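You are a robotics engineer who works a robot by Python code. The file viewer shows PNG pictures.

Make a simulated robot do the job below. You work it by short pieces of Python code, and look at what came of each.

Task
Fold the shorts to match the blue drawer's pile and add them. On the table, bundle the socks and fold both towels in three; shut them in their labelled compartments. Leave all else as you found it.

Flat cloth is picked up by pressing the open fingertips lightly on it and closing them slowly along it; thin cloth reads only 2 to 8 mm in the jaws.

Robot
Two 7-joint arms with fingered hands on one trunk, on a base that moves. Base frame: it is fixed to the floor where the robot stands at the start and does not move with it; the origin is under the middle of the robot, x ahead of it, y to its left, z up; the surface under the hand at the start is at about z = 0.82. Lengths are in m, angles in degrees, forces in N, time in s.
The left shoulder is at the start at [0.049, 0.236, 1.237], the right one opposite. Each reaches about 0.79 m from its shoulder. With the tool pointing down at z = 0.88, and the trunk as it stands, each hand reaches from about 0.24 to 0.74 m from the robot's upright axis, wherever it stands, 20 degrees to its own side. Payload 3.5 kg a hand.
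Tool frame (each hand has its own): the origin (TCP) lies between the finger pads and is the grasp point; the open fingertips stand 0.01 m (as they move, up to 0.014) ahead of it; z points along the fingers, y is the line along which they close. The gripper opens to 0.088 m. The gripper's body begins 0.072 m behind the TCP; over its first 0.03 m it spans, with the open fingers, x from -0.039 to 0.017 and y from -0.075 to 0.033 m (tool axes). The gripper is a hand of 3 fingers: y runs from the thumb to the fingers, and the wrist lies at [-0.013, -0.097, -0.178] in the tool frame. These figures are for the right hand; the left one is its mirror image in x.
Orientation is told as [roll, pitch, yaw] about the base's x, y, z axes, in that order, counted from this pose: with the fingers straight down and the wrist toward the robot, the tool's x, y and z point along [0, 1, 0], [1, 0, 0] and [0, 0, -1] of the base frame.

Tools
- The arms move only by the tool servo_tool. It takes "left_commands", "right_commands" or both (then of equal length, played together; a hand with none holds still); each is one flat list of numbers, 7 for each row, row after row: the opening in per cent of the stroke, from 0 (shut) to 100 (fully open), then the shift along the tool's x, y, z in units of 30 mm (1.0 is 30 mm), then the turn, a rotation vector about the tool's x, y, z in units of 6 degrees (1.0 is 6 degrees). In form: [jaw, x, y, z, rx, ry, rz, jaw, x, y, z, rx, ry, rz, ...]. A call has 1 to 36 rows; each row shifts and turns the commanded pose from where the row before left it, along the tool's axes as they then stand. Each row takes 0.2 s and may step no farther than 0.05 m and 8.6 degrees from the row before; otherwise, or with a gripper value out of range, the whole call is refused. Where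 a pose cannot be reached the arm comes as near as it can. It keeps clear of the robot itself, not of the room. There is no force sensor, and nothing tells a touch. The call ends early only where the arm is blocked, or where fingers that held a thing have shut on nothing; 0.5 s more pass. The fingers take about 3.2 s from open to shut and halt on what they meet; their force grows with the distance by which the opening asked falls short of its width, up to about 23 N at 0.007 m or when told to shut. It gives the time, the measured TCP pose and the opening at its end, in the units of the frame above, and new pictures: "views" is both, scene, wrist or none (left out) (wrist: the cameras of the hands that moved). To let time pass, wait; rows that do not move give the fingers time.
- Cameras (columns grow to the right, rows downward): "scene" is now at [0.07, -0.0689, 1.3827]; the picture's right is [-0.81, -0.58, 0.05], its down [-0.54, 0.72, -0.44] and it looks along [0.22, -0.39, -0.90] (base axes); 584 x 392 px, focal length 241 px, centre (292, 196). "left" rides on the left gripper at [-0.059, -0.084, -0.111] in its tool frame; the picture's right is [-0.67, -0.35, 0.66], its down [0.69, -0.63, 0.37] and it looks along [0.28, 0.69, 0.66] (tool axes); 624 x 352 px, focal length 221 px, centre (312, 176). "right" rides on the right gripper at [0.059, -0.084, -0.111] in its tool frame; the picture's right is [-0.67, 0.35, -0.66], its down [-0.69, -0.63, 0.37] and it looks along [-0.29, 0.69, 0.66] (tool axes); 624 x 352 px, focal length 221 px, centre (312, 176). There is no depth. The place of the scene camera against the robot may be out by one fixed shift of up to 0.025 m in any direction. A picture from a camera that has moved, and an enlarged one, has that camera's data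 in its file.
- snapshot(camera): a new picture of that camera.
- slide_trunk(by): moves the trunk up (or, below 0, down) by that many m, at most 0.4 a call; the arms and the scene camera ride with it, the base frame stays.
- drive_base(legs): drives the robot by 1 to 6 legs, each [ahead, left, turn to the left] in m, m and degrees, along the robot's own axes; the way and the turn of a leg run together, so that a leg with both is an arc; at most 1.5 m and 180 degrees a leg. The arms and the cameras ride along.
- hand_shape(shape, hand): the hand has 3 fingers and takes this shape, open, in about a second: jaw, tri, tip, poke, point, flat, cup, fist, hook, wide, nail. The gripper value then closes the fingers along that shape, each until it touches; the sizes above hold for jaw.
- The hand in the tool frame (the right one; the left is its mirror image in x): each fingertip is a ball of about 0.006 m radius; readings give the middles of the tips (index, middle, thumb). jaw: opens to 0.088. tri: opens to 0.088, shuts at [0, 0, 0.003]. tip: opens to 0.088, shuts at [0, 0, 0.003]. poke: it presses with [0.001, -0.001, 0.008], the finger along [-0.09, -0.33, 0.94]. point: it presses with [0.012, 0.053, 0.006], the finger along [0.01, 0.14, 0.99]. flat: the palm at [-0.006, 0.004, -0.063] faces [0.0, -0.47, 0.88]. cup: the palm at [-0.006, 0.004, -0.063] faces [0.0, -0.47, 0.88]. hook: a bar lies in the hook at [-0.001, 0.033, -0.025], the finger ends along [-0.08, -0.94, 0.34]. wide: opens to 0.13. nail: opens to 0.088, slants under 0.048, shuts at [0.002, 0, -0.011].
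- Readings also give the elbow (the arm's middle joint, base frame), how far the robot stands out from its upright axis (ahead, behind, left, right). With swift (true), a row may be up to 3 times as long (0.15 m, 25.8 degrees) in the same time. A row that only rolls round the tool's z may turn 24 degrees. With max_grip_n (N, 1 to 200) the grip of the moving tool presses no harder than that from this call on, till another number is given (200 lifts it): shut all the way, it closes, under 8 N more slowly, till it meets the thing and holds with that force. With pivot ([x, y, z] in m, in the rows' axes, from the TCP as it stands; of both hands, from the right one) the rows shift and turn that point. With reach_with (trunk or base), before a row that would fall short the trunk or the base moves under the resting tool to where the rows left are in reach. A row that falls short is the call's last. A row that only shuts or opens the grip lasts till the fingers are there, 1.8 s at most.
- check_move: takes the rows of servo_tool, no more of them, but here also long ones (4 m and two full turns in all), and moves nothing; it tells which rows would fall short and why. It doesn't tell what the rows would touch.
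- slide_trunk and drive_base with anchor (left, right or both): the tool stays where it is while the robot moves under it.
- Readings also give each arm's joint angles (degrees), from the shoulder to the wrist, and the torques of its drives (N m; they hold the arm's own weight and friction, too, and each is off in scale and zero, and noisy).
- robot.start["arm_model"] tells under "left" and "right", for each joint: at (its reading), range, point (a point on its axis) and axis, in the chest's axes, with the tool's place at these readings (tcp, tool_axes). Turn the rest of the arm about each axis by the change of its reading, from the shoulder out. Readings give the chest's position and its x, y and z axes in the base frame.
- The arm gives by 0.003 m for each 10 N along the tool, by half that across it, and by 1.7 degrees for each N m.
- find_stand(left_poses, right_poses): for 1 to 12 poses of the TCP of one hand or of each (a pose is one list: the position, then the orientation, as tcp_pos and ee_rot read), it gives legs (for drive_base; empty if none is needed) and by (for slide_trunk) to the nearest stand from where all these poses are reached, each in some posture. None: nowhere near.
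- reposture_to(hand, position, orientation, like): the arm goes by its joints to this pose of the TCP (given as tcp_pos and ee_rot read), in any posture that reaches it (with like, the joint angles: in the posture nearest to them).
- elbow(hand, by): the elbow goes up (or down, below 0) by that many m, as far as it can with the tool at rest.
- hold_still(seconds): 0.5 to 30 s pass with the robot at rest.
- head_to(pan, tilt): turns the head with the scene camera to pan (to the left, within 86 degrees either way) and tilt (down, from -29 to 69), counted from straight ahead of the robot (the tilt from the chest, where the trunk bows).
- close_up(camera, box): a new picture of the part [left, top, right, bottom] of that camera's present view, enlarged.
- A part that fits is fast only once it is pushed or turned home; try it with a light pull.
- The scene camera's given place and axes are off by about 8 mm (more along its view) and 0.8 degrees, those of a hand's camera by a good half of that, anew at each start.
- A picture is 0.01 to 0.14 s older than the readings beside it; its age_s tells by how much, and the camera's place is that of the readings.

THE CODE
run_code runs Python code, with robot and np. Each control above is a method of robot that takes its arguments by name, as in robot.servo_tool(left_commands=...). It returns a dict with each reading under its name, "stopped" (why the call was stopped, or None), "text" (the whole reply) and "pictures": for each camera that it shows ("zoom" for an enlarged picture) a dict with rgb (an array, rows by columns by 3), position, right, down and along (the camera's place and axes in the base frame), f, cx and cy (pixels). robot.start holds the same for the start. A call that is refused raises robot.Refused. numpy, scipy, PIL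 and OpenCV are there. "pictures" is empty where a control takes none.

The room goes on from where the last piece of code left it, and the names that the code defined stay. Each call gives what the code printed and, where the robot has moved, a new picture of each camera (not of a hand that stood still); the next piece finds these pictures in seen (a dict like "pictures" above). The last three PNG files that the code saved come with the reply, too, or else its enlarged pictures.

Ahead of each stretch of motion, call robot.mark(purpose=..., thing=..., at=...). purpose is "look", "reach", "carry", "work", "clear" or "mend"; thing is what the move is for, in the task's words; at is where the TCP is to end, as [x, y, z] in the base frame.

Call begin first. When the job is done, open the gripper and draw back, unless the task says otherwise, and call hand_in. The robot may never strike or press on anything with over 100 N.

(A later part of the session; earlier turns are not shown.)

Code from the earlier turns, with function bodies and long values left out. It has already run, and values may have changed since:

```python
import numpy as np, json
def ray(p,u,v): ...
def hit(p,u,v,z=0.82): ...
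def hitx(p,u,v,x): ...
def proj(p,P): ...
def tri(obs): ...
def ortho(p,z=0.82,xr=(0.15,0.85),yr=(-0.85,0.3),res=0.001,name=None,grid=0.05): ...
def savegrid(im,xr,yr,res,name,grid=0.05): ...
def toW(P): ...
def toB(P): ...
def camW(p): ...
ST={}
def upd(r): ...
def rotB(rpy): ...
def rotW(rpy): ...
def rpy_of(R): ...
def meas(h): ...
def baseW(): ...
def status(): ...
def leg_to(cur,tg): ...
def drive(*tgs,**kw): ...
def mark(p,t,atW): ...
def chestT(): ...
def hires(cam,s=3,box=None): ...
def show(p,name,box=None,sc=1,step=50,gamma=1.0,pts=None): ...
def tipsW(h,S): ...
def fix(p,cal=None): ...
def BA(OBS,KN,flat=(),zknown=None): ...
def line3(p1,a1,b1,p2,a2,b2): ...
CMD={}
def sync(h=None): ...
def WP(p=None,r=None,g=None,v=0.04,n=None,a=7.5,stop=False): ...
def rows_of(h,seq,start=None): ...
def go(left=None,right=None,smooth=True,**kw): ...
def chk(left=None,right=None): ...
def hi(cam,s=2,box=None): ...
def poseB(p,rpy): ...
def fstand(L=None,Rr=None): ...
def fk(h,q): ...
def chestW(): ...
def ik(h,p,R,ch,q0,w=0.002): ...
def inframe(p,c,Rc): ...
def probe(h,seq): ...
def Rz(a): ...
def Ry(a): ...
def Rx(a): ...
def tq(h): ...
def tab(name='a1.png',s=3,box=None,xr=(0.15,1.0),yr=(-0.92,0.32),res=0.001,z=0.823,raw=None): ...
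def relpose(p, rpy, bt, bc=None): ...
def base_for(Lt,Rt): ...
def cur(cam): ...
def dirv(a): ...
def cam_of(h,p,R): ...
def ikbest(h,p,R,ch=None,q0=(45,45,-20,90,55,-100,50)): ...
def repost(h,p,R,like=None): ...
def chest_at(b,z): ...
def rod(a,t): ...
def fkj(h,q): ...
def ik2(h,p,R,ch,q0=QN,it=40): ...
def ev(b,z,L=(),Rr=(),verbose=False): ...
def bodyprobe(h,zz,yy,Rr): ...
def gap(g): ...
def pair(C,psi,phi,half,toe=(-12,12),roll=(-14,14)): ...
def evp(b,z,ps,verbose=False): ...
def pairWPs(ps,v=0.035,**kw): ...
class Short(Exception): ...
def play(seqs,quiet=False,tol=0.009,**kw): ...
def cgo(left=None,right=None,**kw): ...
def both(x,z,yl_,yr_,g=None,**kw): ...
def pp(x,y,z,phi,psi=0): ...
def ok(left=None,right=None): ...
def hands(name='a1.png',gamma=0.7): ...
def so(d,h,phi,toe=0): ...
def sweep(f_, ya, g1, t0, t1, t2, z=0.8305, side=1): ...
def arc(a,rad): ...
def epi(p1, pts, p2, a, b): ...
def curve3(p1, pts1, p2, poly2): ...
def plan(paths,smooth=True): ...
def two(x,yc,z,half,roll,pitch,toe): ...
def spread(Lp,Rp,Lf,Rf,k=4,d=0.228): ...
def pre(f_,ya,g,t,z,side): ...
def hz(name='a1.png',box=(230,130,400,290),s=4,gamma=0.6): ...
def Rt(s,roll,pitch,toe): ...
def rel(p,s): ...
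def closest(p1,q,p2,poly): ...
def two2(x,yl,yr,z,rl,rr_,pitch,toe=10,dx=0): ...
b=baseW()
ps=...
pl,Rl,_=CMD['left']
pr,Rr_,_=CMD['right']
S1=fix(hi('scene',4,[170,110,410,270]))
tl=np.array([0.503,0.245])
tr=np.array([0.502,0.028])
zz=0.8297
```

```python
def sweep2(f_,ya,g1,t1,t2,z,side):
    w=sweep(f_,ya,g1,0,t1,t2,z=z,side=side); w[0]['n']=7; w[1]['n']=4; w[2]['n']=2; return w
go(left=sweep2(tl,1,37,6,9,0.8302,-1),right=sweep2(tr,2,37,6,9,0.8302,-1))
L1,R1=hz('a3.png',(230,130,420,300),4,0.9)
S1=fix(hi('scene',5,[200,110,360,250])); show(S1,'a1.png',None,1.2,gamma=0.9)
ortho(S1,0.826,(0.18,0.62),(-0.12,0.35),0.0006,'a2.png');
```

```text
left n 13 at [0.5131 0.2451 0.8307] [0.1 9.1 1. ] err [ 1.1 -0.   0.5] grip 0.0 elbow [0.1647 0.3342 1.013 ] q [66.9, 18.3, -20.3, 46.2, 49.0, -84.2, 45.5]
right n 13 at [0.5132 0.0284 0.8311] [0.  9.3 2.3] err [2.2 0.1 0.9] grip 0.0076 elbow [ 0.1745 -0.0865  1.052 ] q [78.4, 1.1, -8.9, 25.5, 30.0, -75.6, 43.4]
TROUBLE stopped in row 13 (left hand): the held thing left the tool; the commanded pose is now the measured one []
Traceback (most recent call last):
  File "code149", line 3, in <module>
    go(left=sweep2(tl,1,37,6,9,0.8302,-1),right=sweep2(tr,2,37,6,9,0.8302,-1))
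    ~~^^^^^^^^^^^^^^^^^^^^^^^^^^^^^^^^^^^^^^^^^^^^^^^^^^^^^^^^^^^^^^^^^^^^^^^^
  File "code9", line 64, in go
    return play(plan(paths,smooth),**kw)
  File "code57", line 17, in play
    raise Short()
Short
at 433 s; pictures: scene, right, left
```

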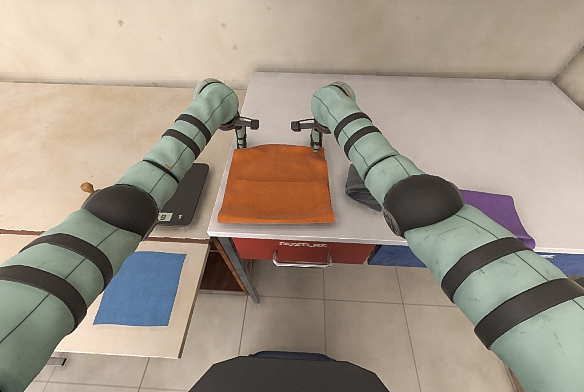

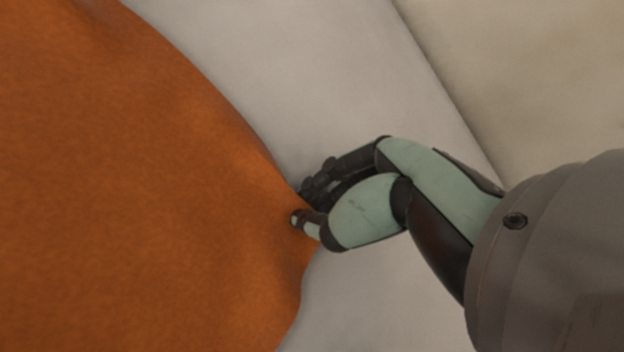

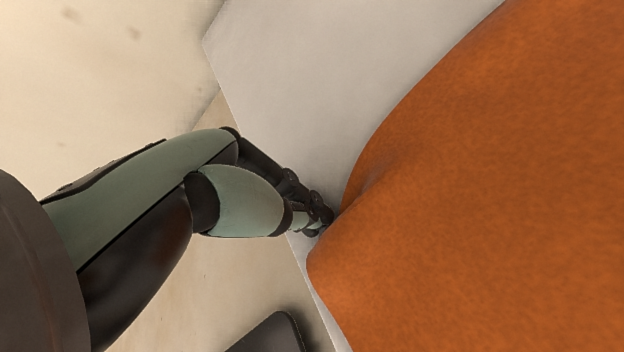

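```python
CMD['left']=(CMD['left'][0],CMD['left'][1],0); CMD['right']=(CMD['right'][0],CMD['right'][1],0)
L1,R1=hz('a3.png',(230,130,430,310),4,0.9)
S1=fix(hi('scene',6,[205,115,345,240])); show(S1,'a1.png',None,1.3,gamma=0.9)
ortho(S1,0.826,(0.18,0.62),(-0.12,0.35),0.0006,'a2.png'); print(np.round(tipsW('left',ST),4))
```

```text
[[0.5119 0.2391 0.8293]
 [0.5127 0.2546 0.8269]
 [0.5147 0.2461 0.8286]]
at 438 s; pictures: a3.png, a1.png, a2.png
```

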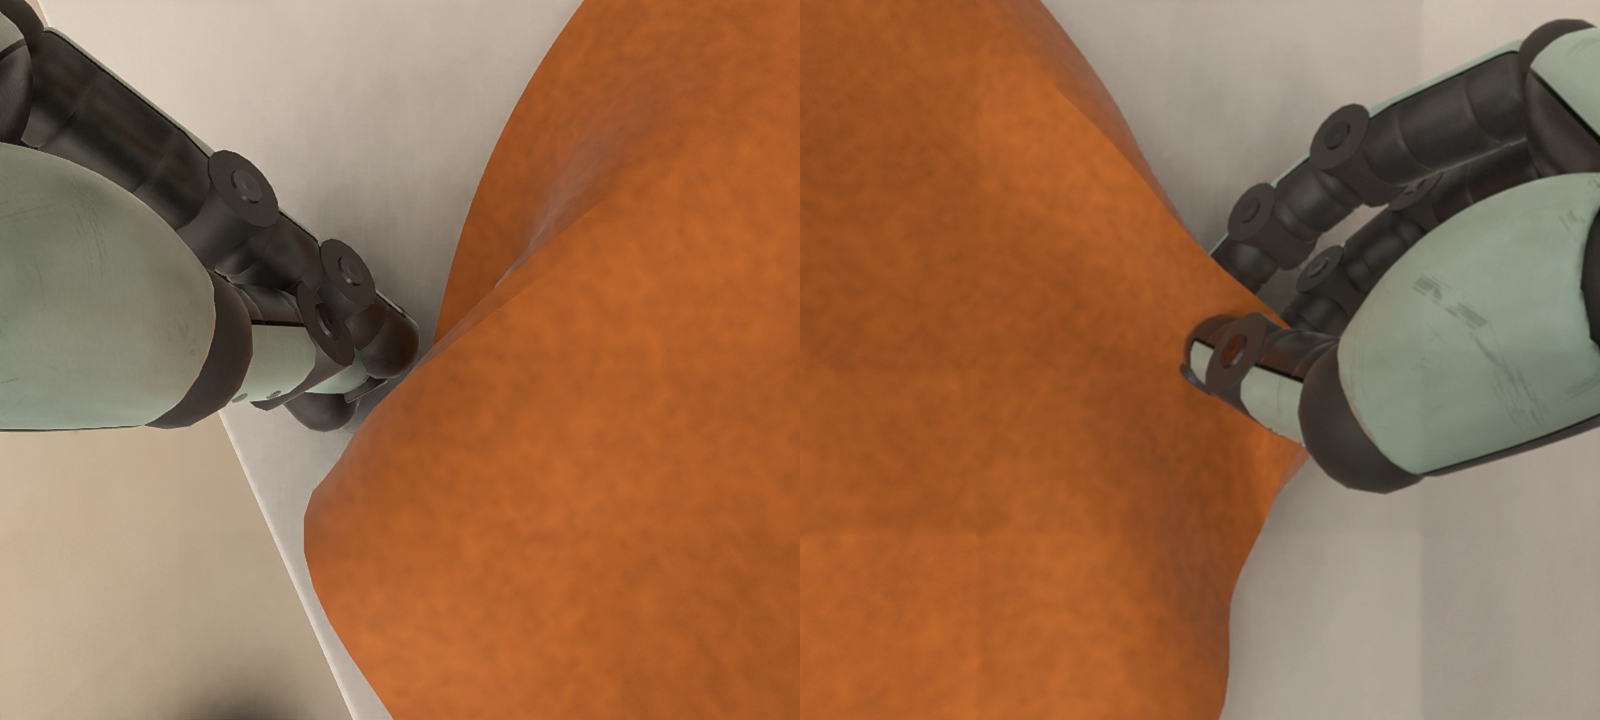

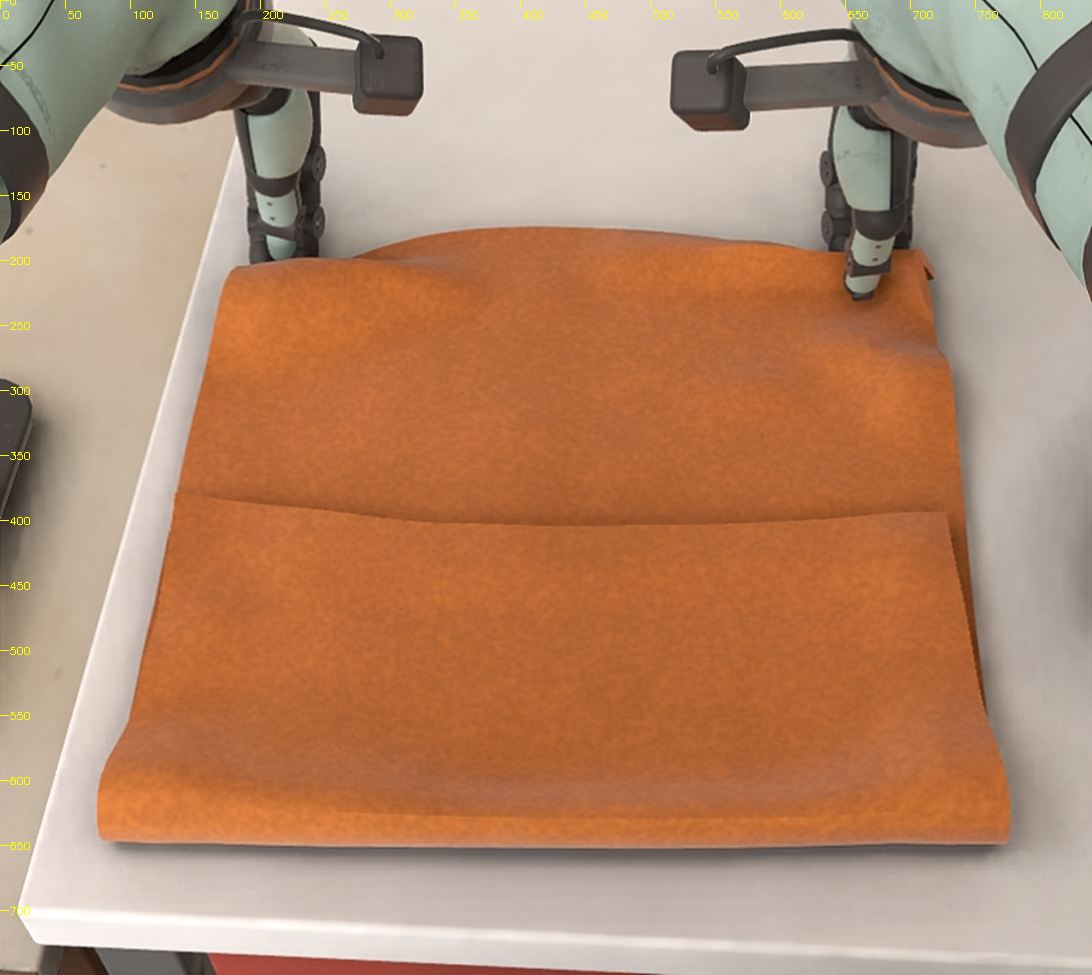

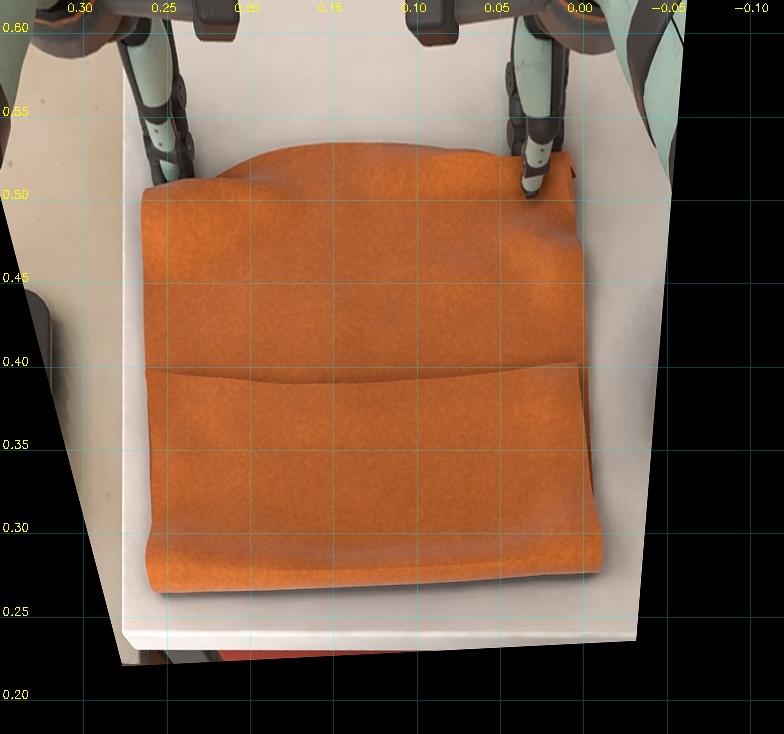

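```python
mark('mend','orange towel',(0.488,0.244,0.831))
cgo(left=[WP((0.517,0.245,0.853),(0,6,1),12,v=0.012,n=3),WP((0.497,0.244,0.858),(0,4,1),43,n=5,stop=True),WP((0.492,0.244,0.8305),(0,3,1),43,v=0.01,stop=True)])
print(np.round(tipsW('left',ST),4))
L1=fix(hi('left',4,[230,130,430,310])); show(L1,'a1.png',None,1.2,gamma=0.9)
```

```text
left n 11 at [0.4908 0.2435 0.8336] [0.  2.6 1. ] err [-1.2 -0.5  3.1] grip 0.0372 elbow [0.1363 0.3616 0.971 ] q [56.9, 20.7, -20.5, 65.6, 45.1, -86.9, 52.3]
[[0.5156 0.2389 0.8291]
 [0.5153 0.2535 0.8296]
 [0.4659 0.2434 0.8326]]
at 440 s; pictures: scene, left, a1.png
```

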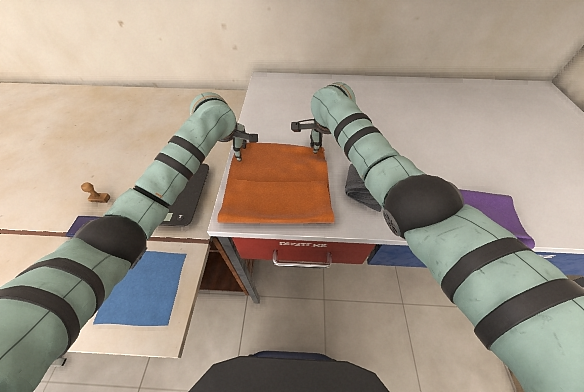

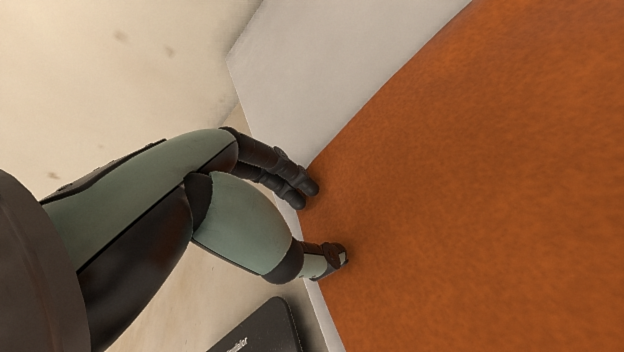

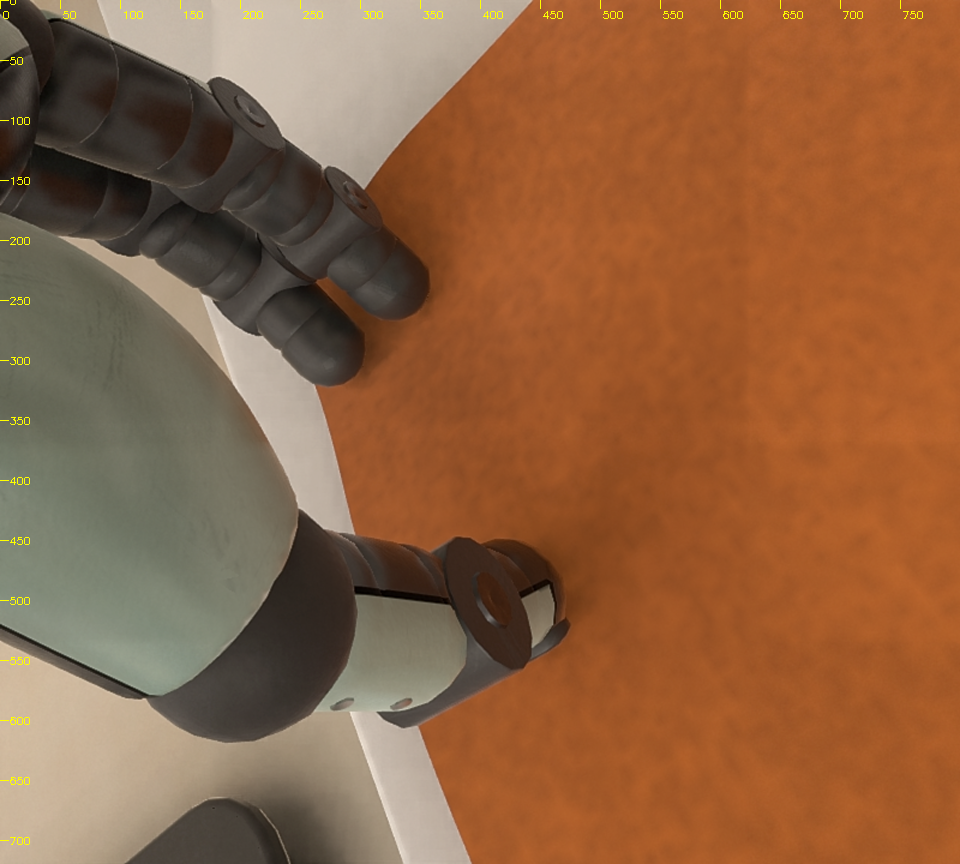

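```python
print([np.round(hit(L1,*q,0.824),4) for q in [(305,157),(440,2),(262,322),(390,720)]])
xe=hit(L1,305,157,0.824)[0]
tl=np.array([xe-0.036,0.243])
cgo(left=[WP((0.503,0.2435,0.843),(0,3,1),46,v=0.012),WP((tl[0]+gap(48)-0.003,0.243,0.843),(0,3,1),48,v=0.012),pre(tl,1,48,2.5,0.8292,-1)])
print(np.round(tipsW('left',ST),4))
L1=fix(hi('left',4,[230,130,430,310])); show(L1,'a1.png',None,1.2,gamma=0.9)
```

```text
[array([0.5396, 0.2374, 0.824 ]), array([0.5422, 0.197 , 0.824 ]), array([0.5164, 0.2625, 0.824 ]), array([0.4463, 0.2692, 0.824 ])]
left n 7 at [0.5308 0.2433 0.831 ] [0.  2.7 1. ] err [-0.4 -0.2  1.8] grip 0.0426 elbow [0.1635 0.3349 1.009 ] q [66.2, 18.3, -21.6, 46.2, 43.6, -75.4, 44.2]
[[0.5568 0.2389 0.8265]
 [0.5576 0.2527 0.8275]
 [0.5019 0.2437 0.8304]]
at 442 s; pictures: scene, left, a1.png
```

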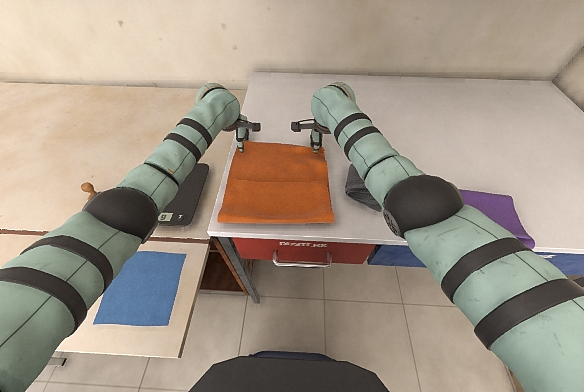

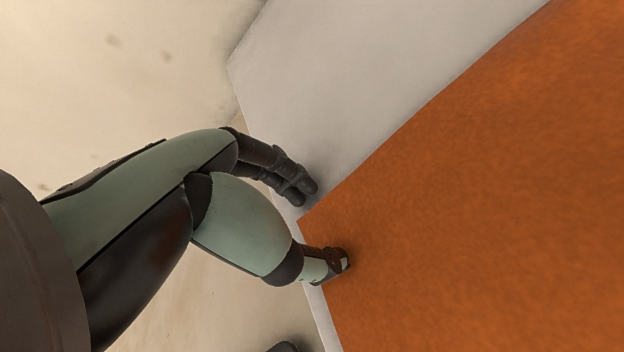

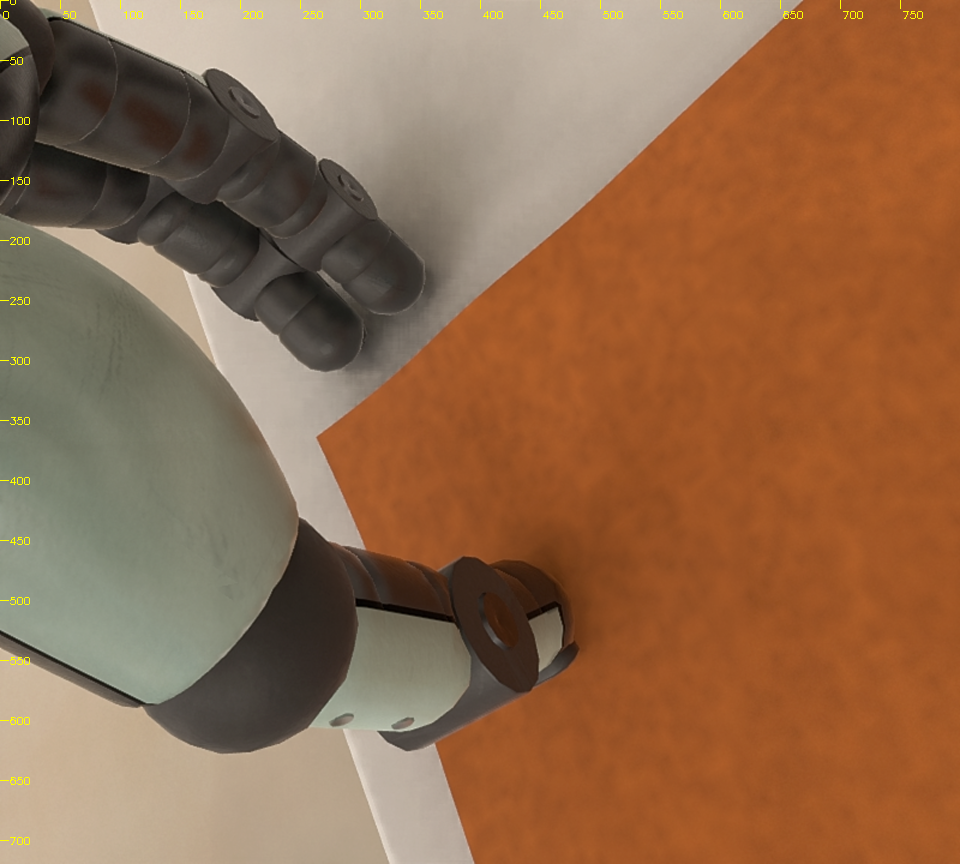

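```python
w=sweep(tl,1,48,2.5,4.5,7,z=0.8296,side=-1); w[0]['n']=7; w[1]['n']=4
try: go(left=w)
except Short: pass
L1,R1=hz('a3.png',(230,130,430,310),4,0.9)
S1=fix(hi('scene',6,[205,115,345,240])); show(S1,'a1.png',None,1.3,gamma=0.9)
ortho(S1,0.826,(0.18,0.62),(-0.12,0.35),0.0006,'a2.png'); print(np.round(tipsW('left',ST),4),ST['right_grip_width'])
```

```text
left n 14 at [0.5123 0.243  0.8305] [-0.2  6.9  0.9] err [-0.3 -0.1  0.9] grip 0.009 elbow [0.1592 0.3389 1.003 ] q [64.7, 18.4, -19.8, 50.1, 47.1, -83.4, 46.3]
[[0.5209 0.2415 0.8276]
 [0.5202 0.252  0.8279]
 [0.5093 0.2425 0.8306]] 0.0073
at 445 s; pictures: scene, left, a3.png, a1.png, a2.png
```

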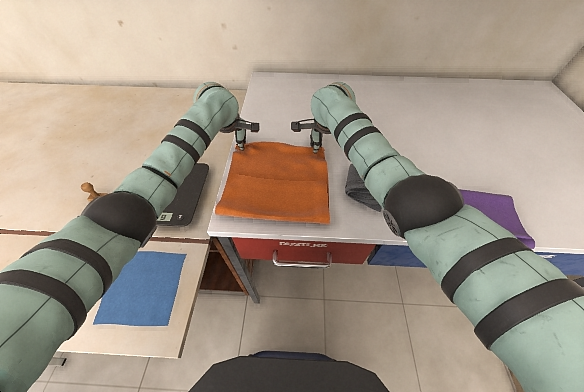

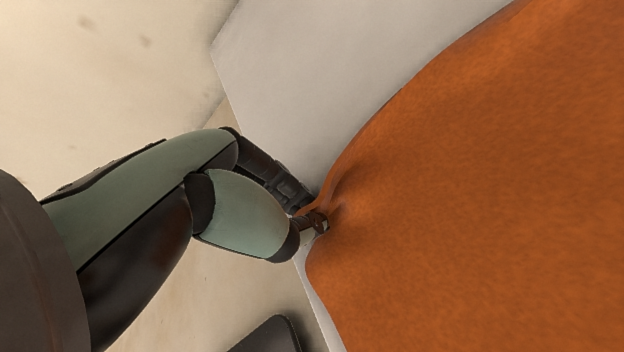

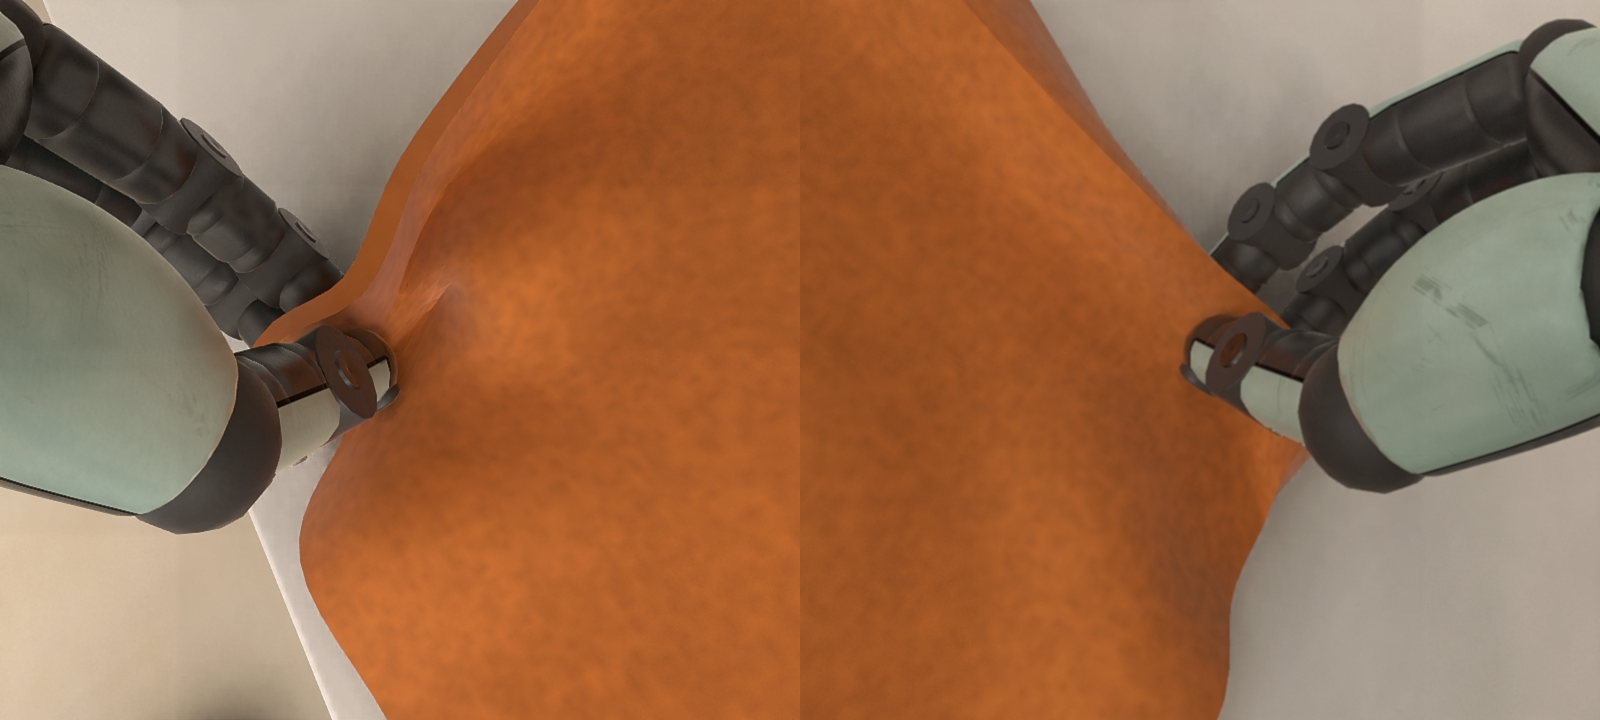

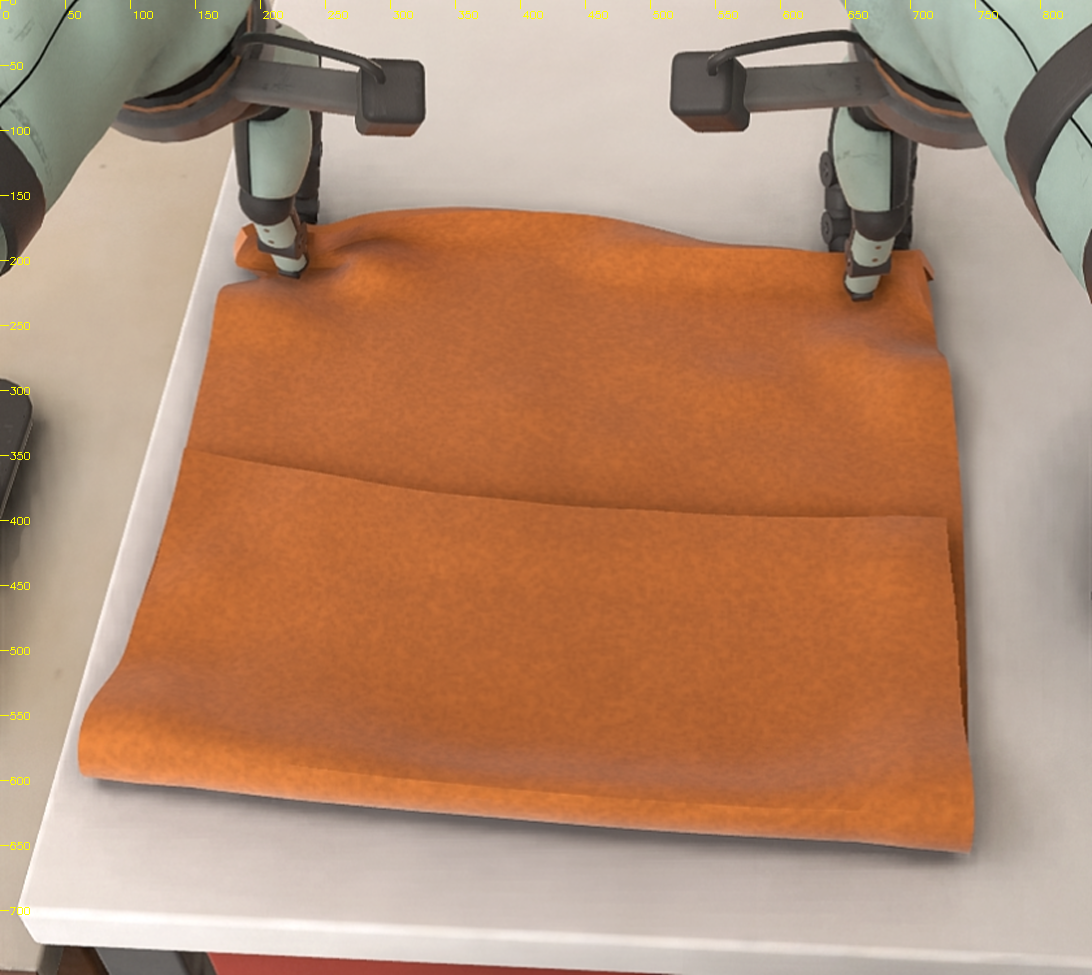

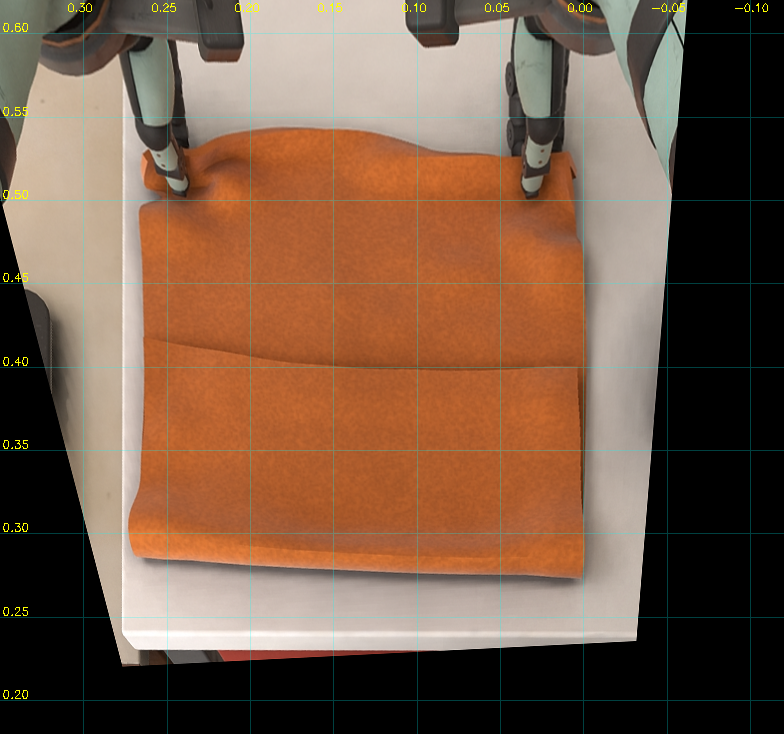

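```python
Lw=[((0.497,0.243,0.878),2,4),((0.425,0.244,0.917),6,-8),((0.357,0.2445,0.893),10,-25),((0.319,0.245,0.854),12,-40)]
Rw=[((0.494,0.028,0.878),2,4),((0.413,0.028,0.917),6,-8),((0.341,0.028,0.893),10,-25),((0.302,0.028,0.854),12,-40)]
mark('work','orange towel',Rw[-1][0])
cgo(left=[WP(p,Rt(1,ro,pi,2),0,v=0.022,a=5) for p,ro,pi in Lw],right=[WP(p,Rt(-1,ro,pi,3),0,v=0.022,a=5) for p,ro,pi in Rw])
S1=fix(hi('scene',5,[185,135,375,280])); show(S1,'a1.png',None,1.1,gamma=0.9)
ortho(S1,0.832,(0.18,0.55),(-0.12,0.35),0.0006,'a2.png');
hands('a3.png',0.9)
```

```text
left n 16 at [0.3185 0.2448 0.8541] [-10.1 -39.7  -2.8] err [-0.5 -0.2  0.1] grip 0.0019 elbow [-0.1077  0.4371  0.86  ] q [5.7, 26.4, -19.4, 122.8, 0.6, -43.8, 53.8]
right n 16 at [0.2999 0.0278 0.8535] [  9.8 -39.8   3.8] err [-2.1 -0.2 -0.5] grip 0.005 elbow [-0.0323 -0.2654  0.863 ] q [20.3, 24.5, -45.9, 120.2, -16.7, -66.9, 84.7]
at 449 s; pictures: scene, right, left, a1.png, a2.png, a3.png
```

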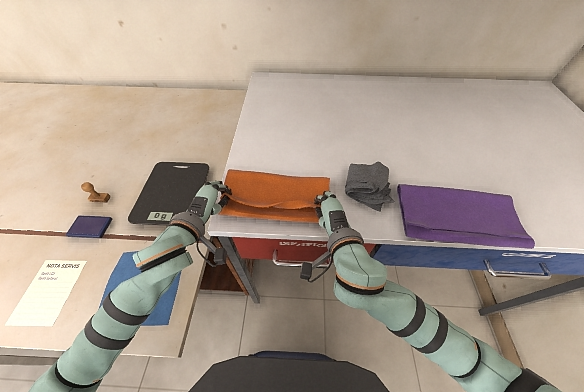

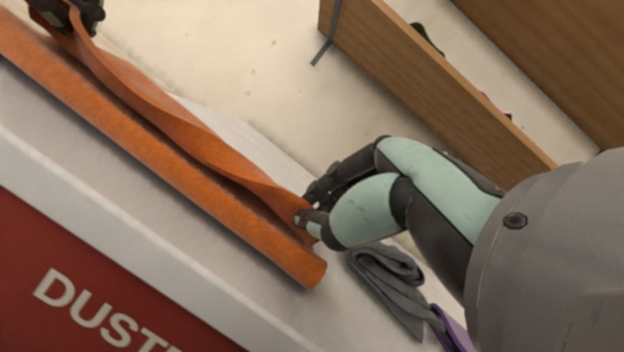

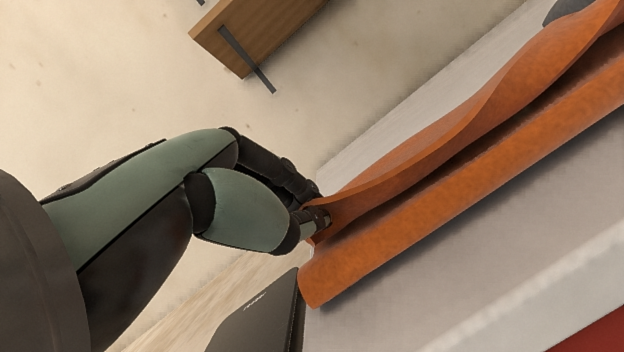

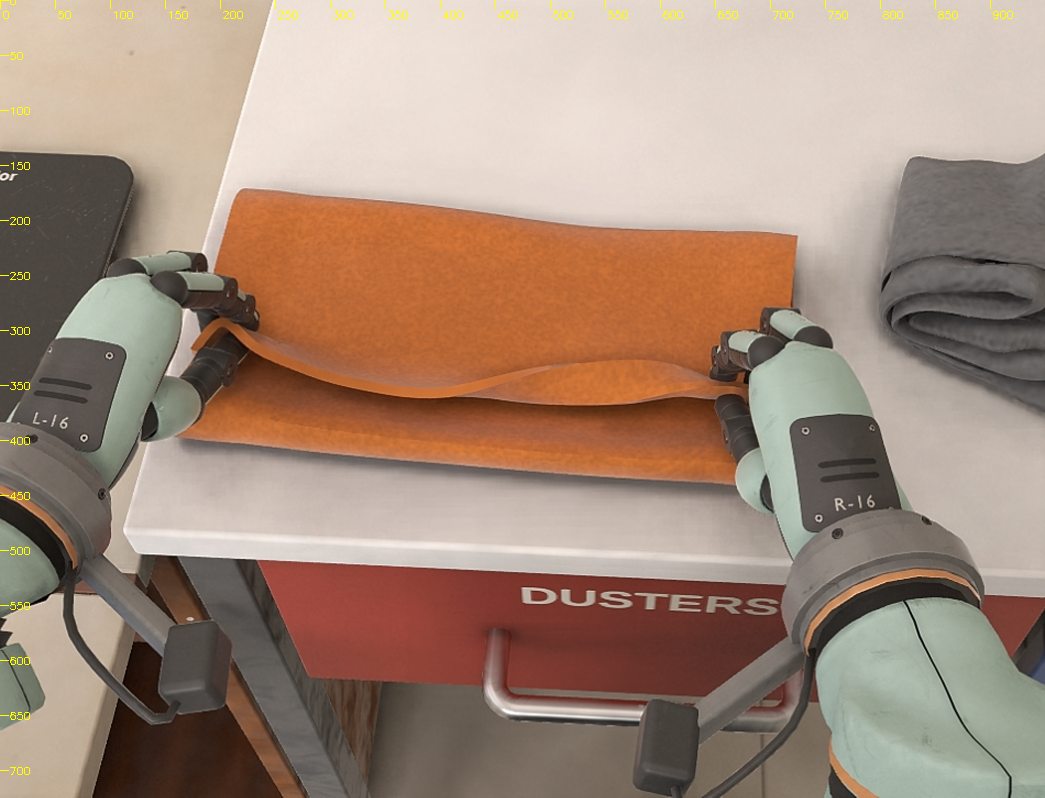

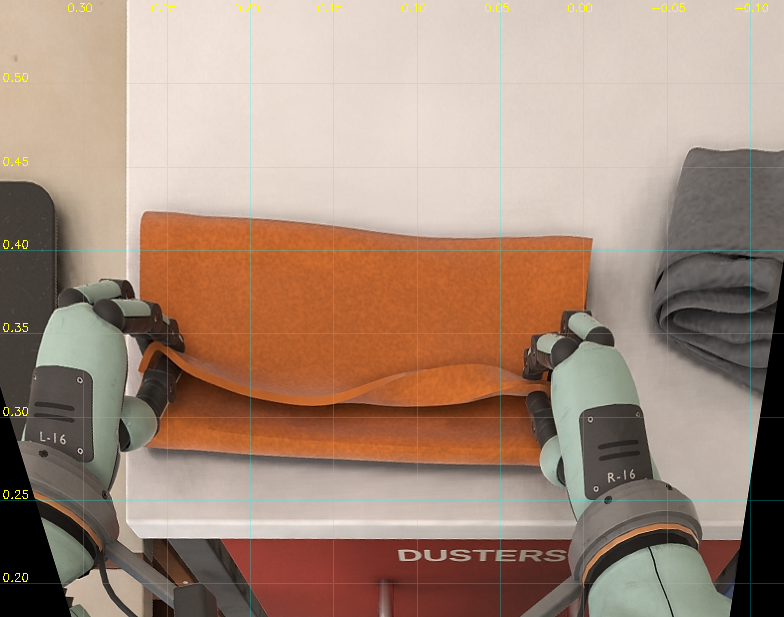

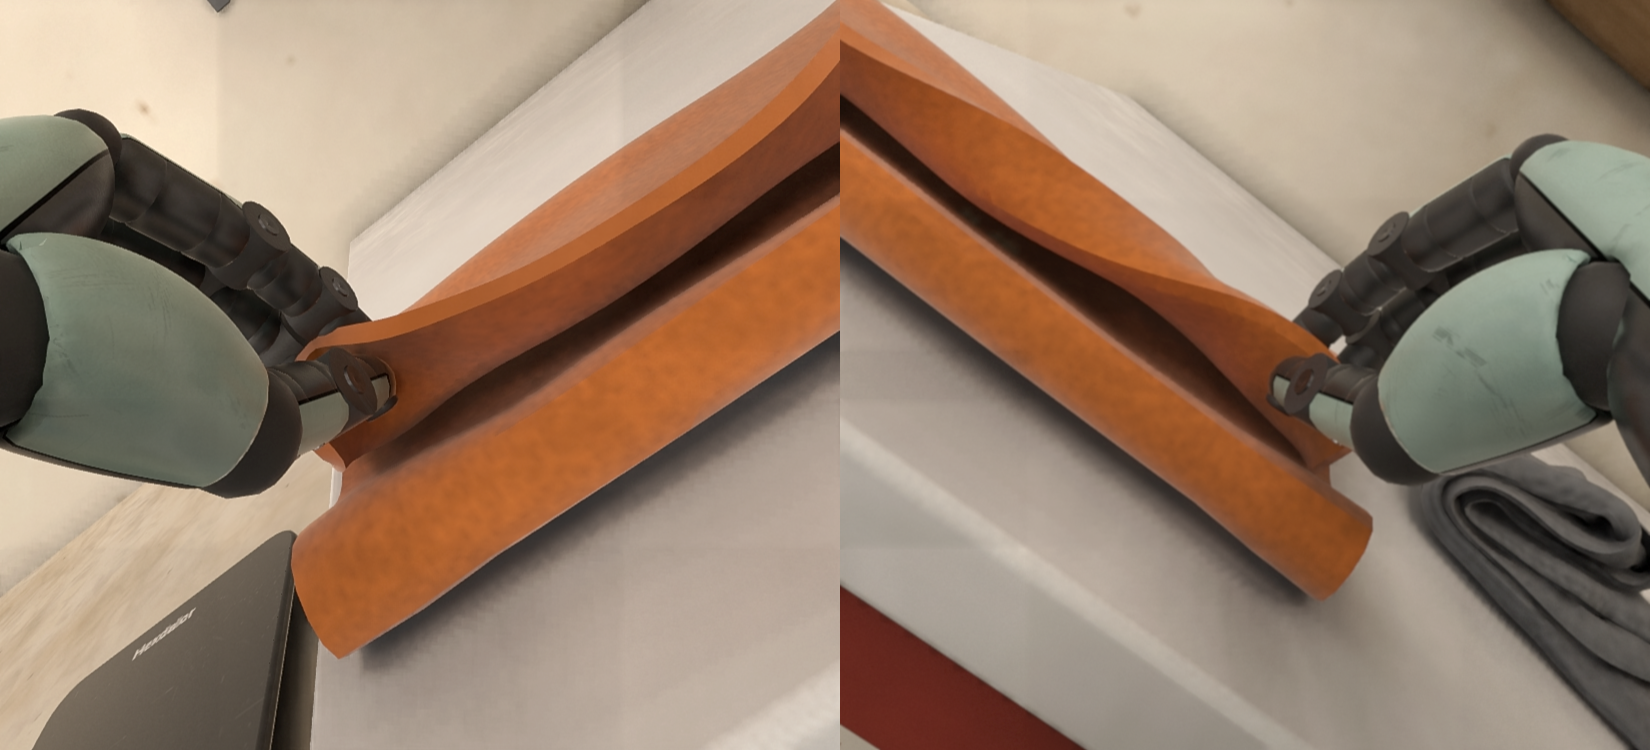

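```python
pl,Rl,_=CMD['left']; pr,Rr_,_=CMD['right']
mark('clear','orange towel',pr+[-0.058,-0.006,0.04])
def rel(p,s): return [WP(p+[-0.009,0,0.005],None,27,n=6,stop=True),WP(p+[-0.05,0,0.016],None,34,v=0.012),WP(p+[-0.058,s*0.006,0.04],None,38,v=0.02)]
cgo(left=rel(pl,1),right=rel(pr,-1))
S1=fix(hi('scene',4,[185,135,560,280])); show(S1,'a1.png',None,0.9,gamma=0.9)
ortho(S1,0.832,(0.18,0.55),(-0.5,0.35),0.0006,'a2.png');
hands('a3.png',0.9)
```

```text
left n 12 at [0.2611 0.2504 0.8936] [-10.1 -39.7  -2.8] err [ 0.1 -0.6 -0.4] grip 0.0334 elbow [-0.1486  0.4497  0.867 ] q [-1.8, 28.7, -17.9, 138.0, 4.7, -52.5, 54.0]
right n 12 at [0.2415 0.0213 0.8938] [  9.8 -39.8   3.8] err [-2.5 -0.7 -0.2] grip 0.0319 elbow [-0.0657 -0.2683  0.855 ] q [14.4, 24.5, -47.4, 134.9, -14.2, -77.1, 80.2]
at 452 s; pictures: scene, right, left, a1.png, a2.png, a3.png
```

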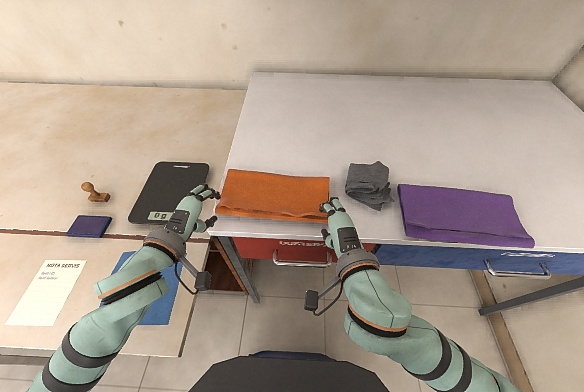

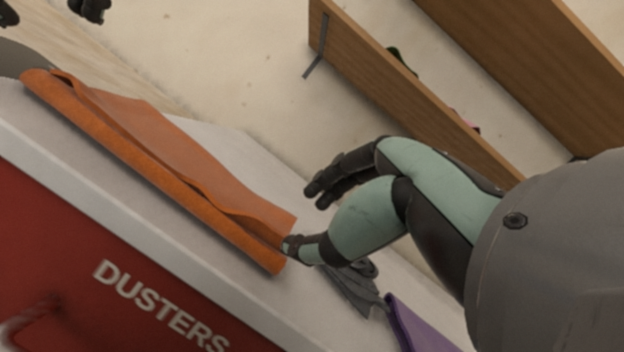

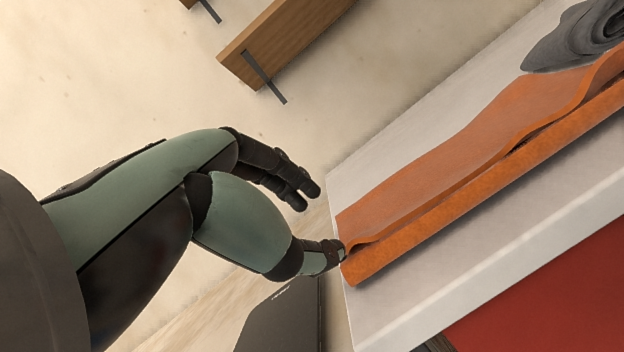

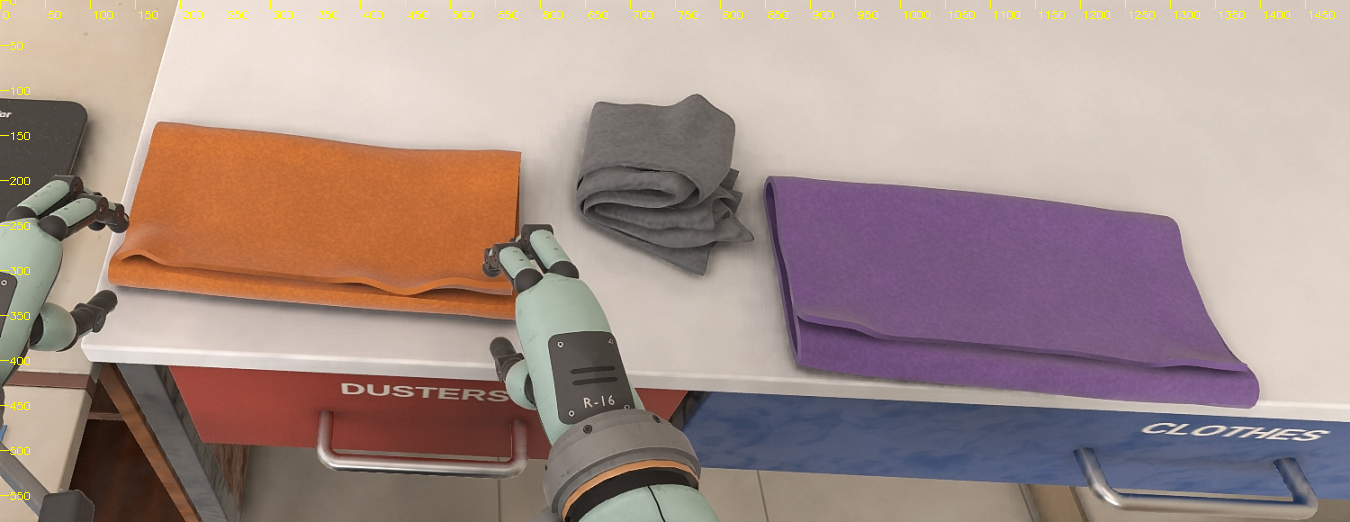

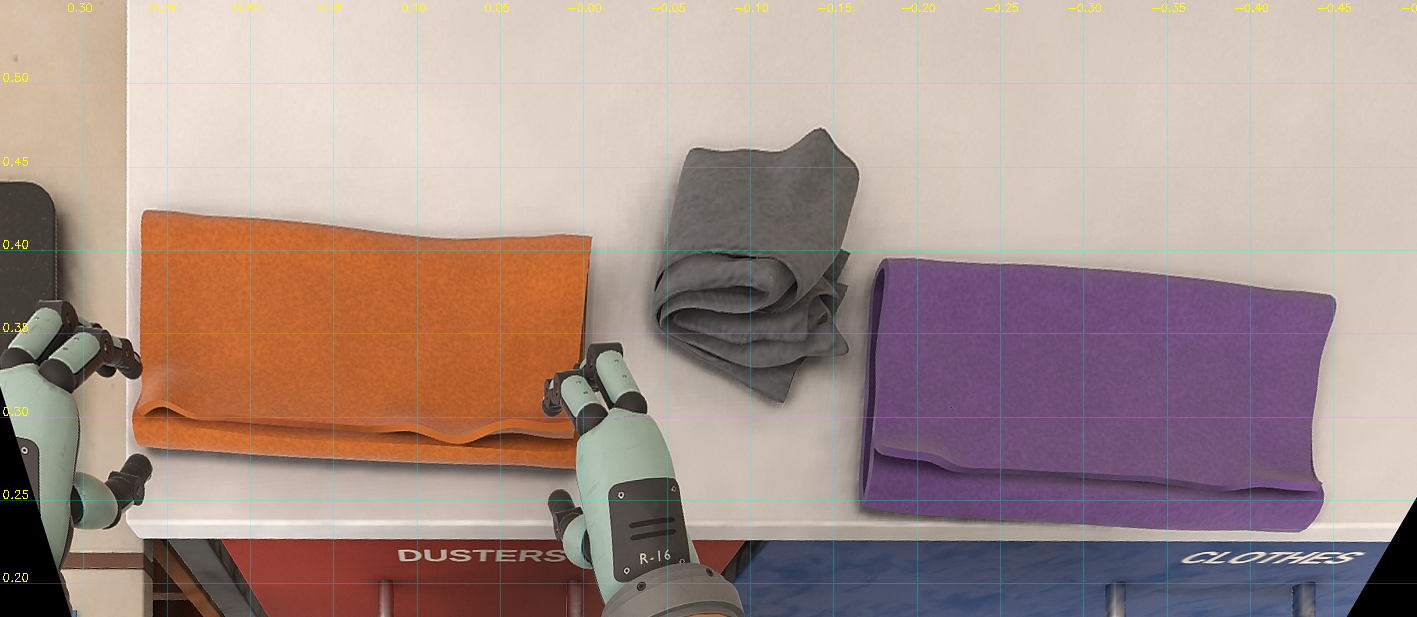

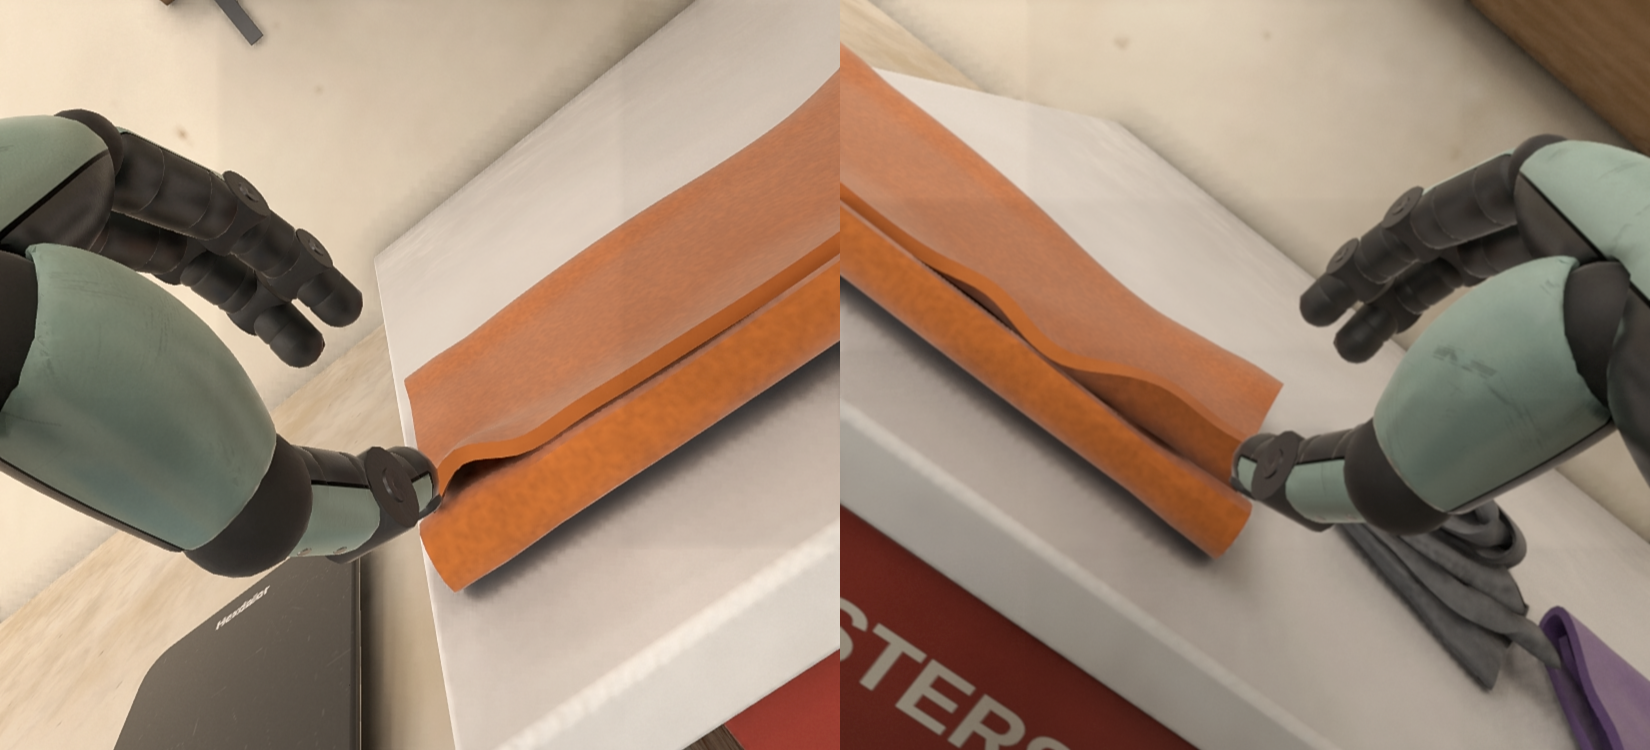

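```python
SS=fix(hi('scene',6,[330,150,410,220])); show(SS,'a1.png',None,2.2,gamma=0.6)
LS=fix(hi('left',6,[510,0,624,90])); show(LS,'a2.png',None,1.6,gamma=0.6)
print(SS['position'],LS['position'])
```

```text
[-0.0032  0.0764  1.3147] [0.1244 0.2193 0.9299]
at 452 s; pictures: a1.png, a2.png
```

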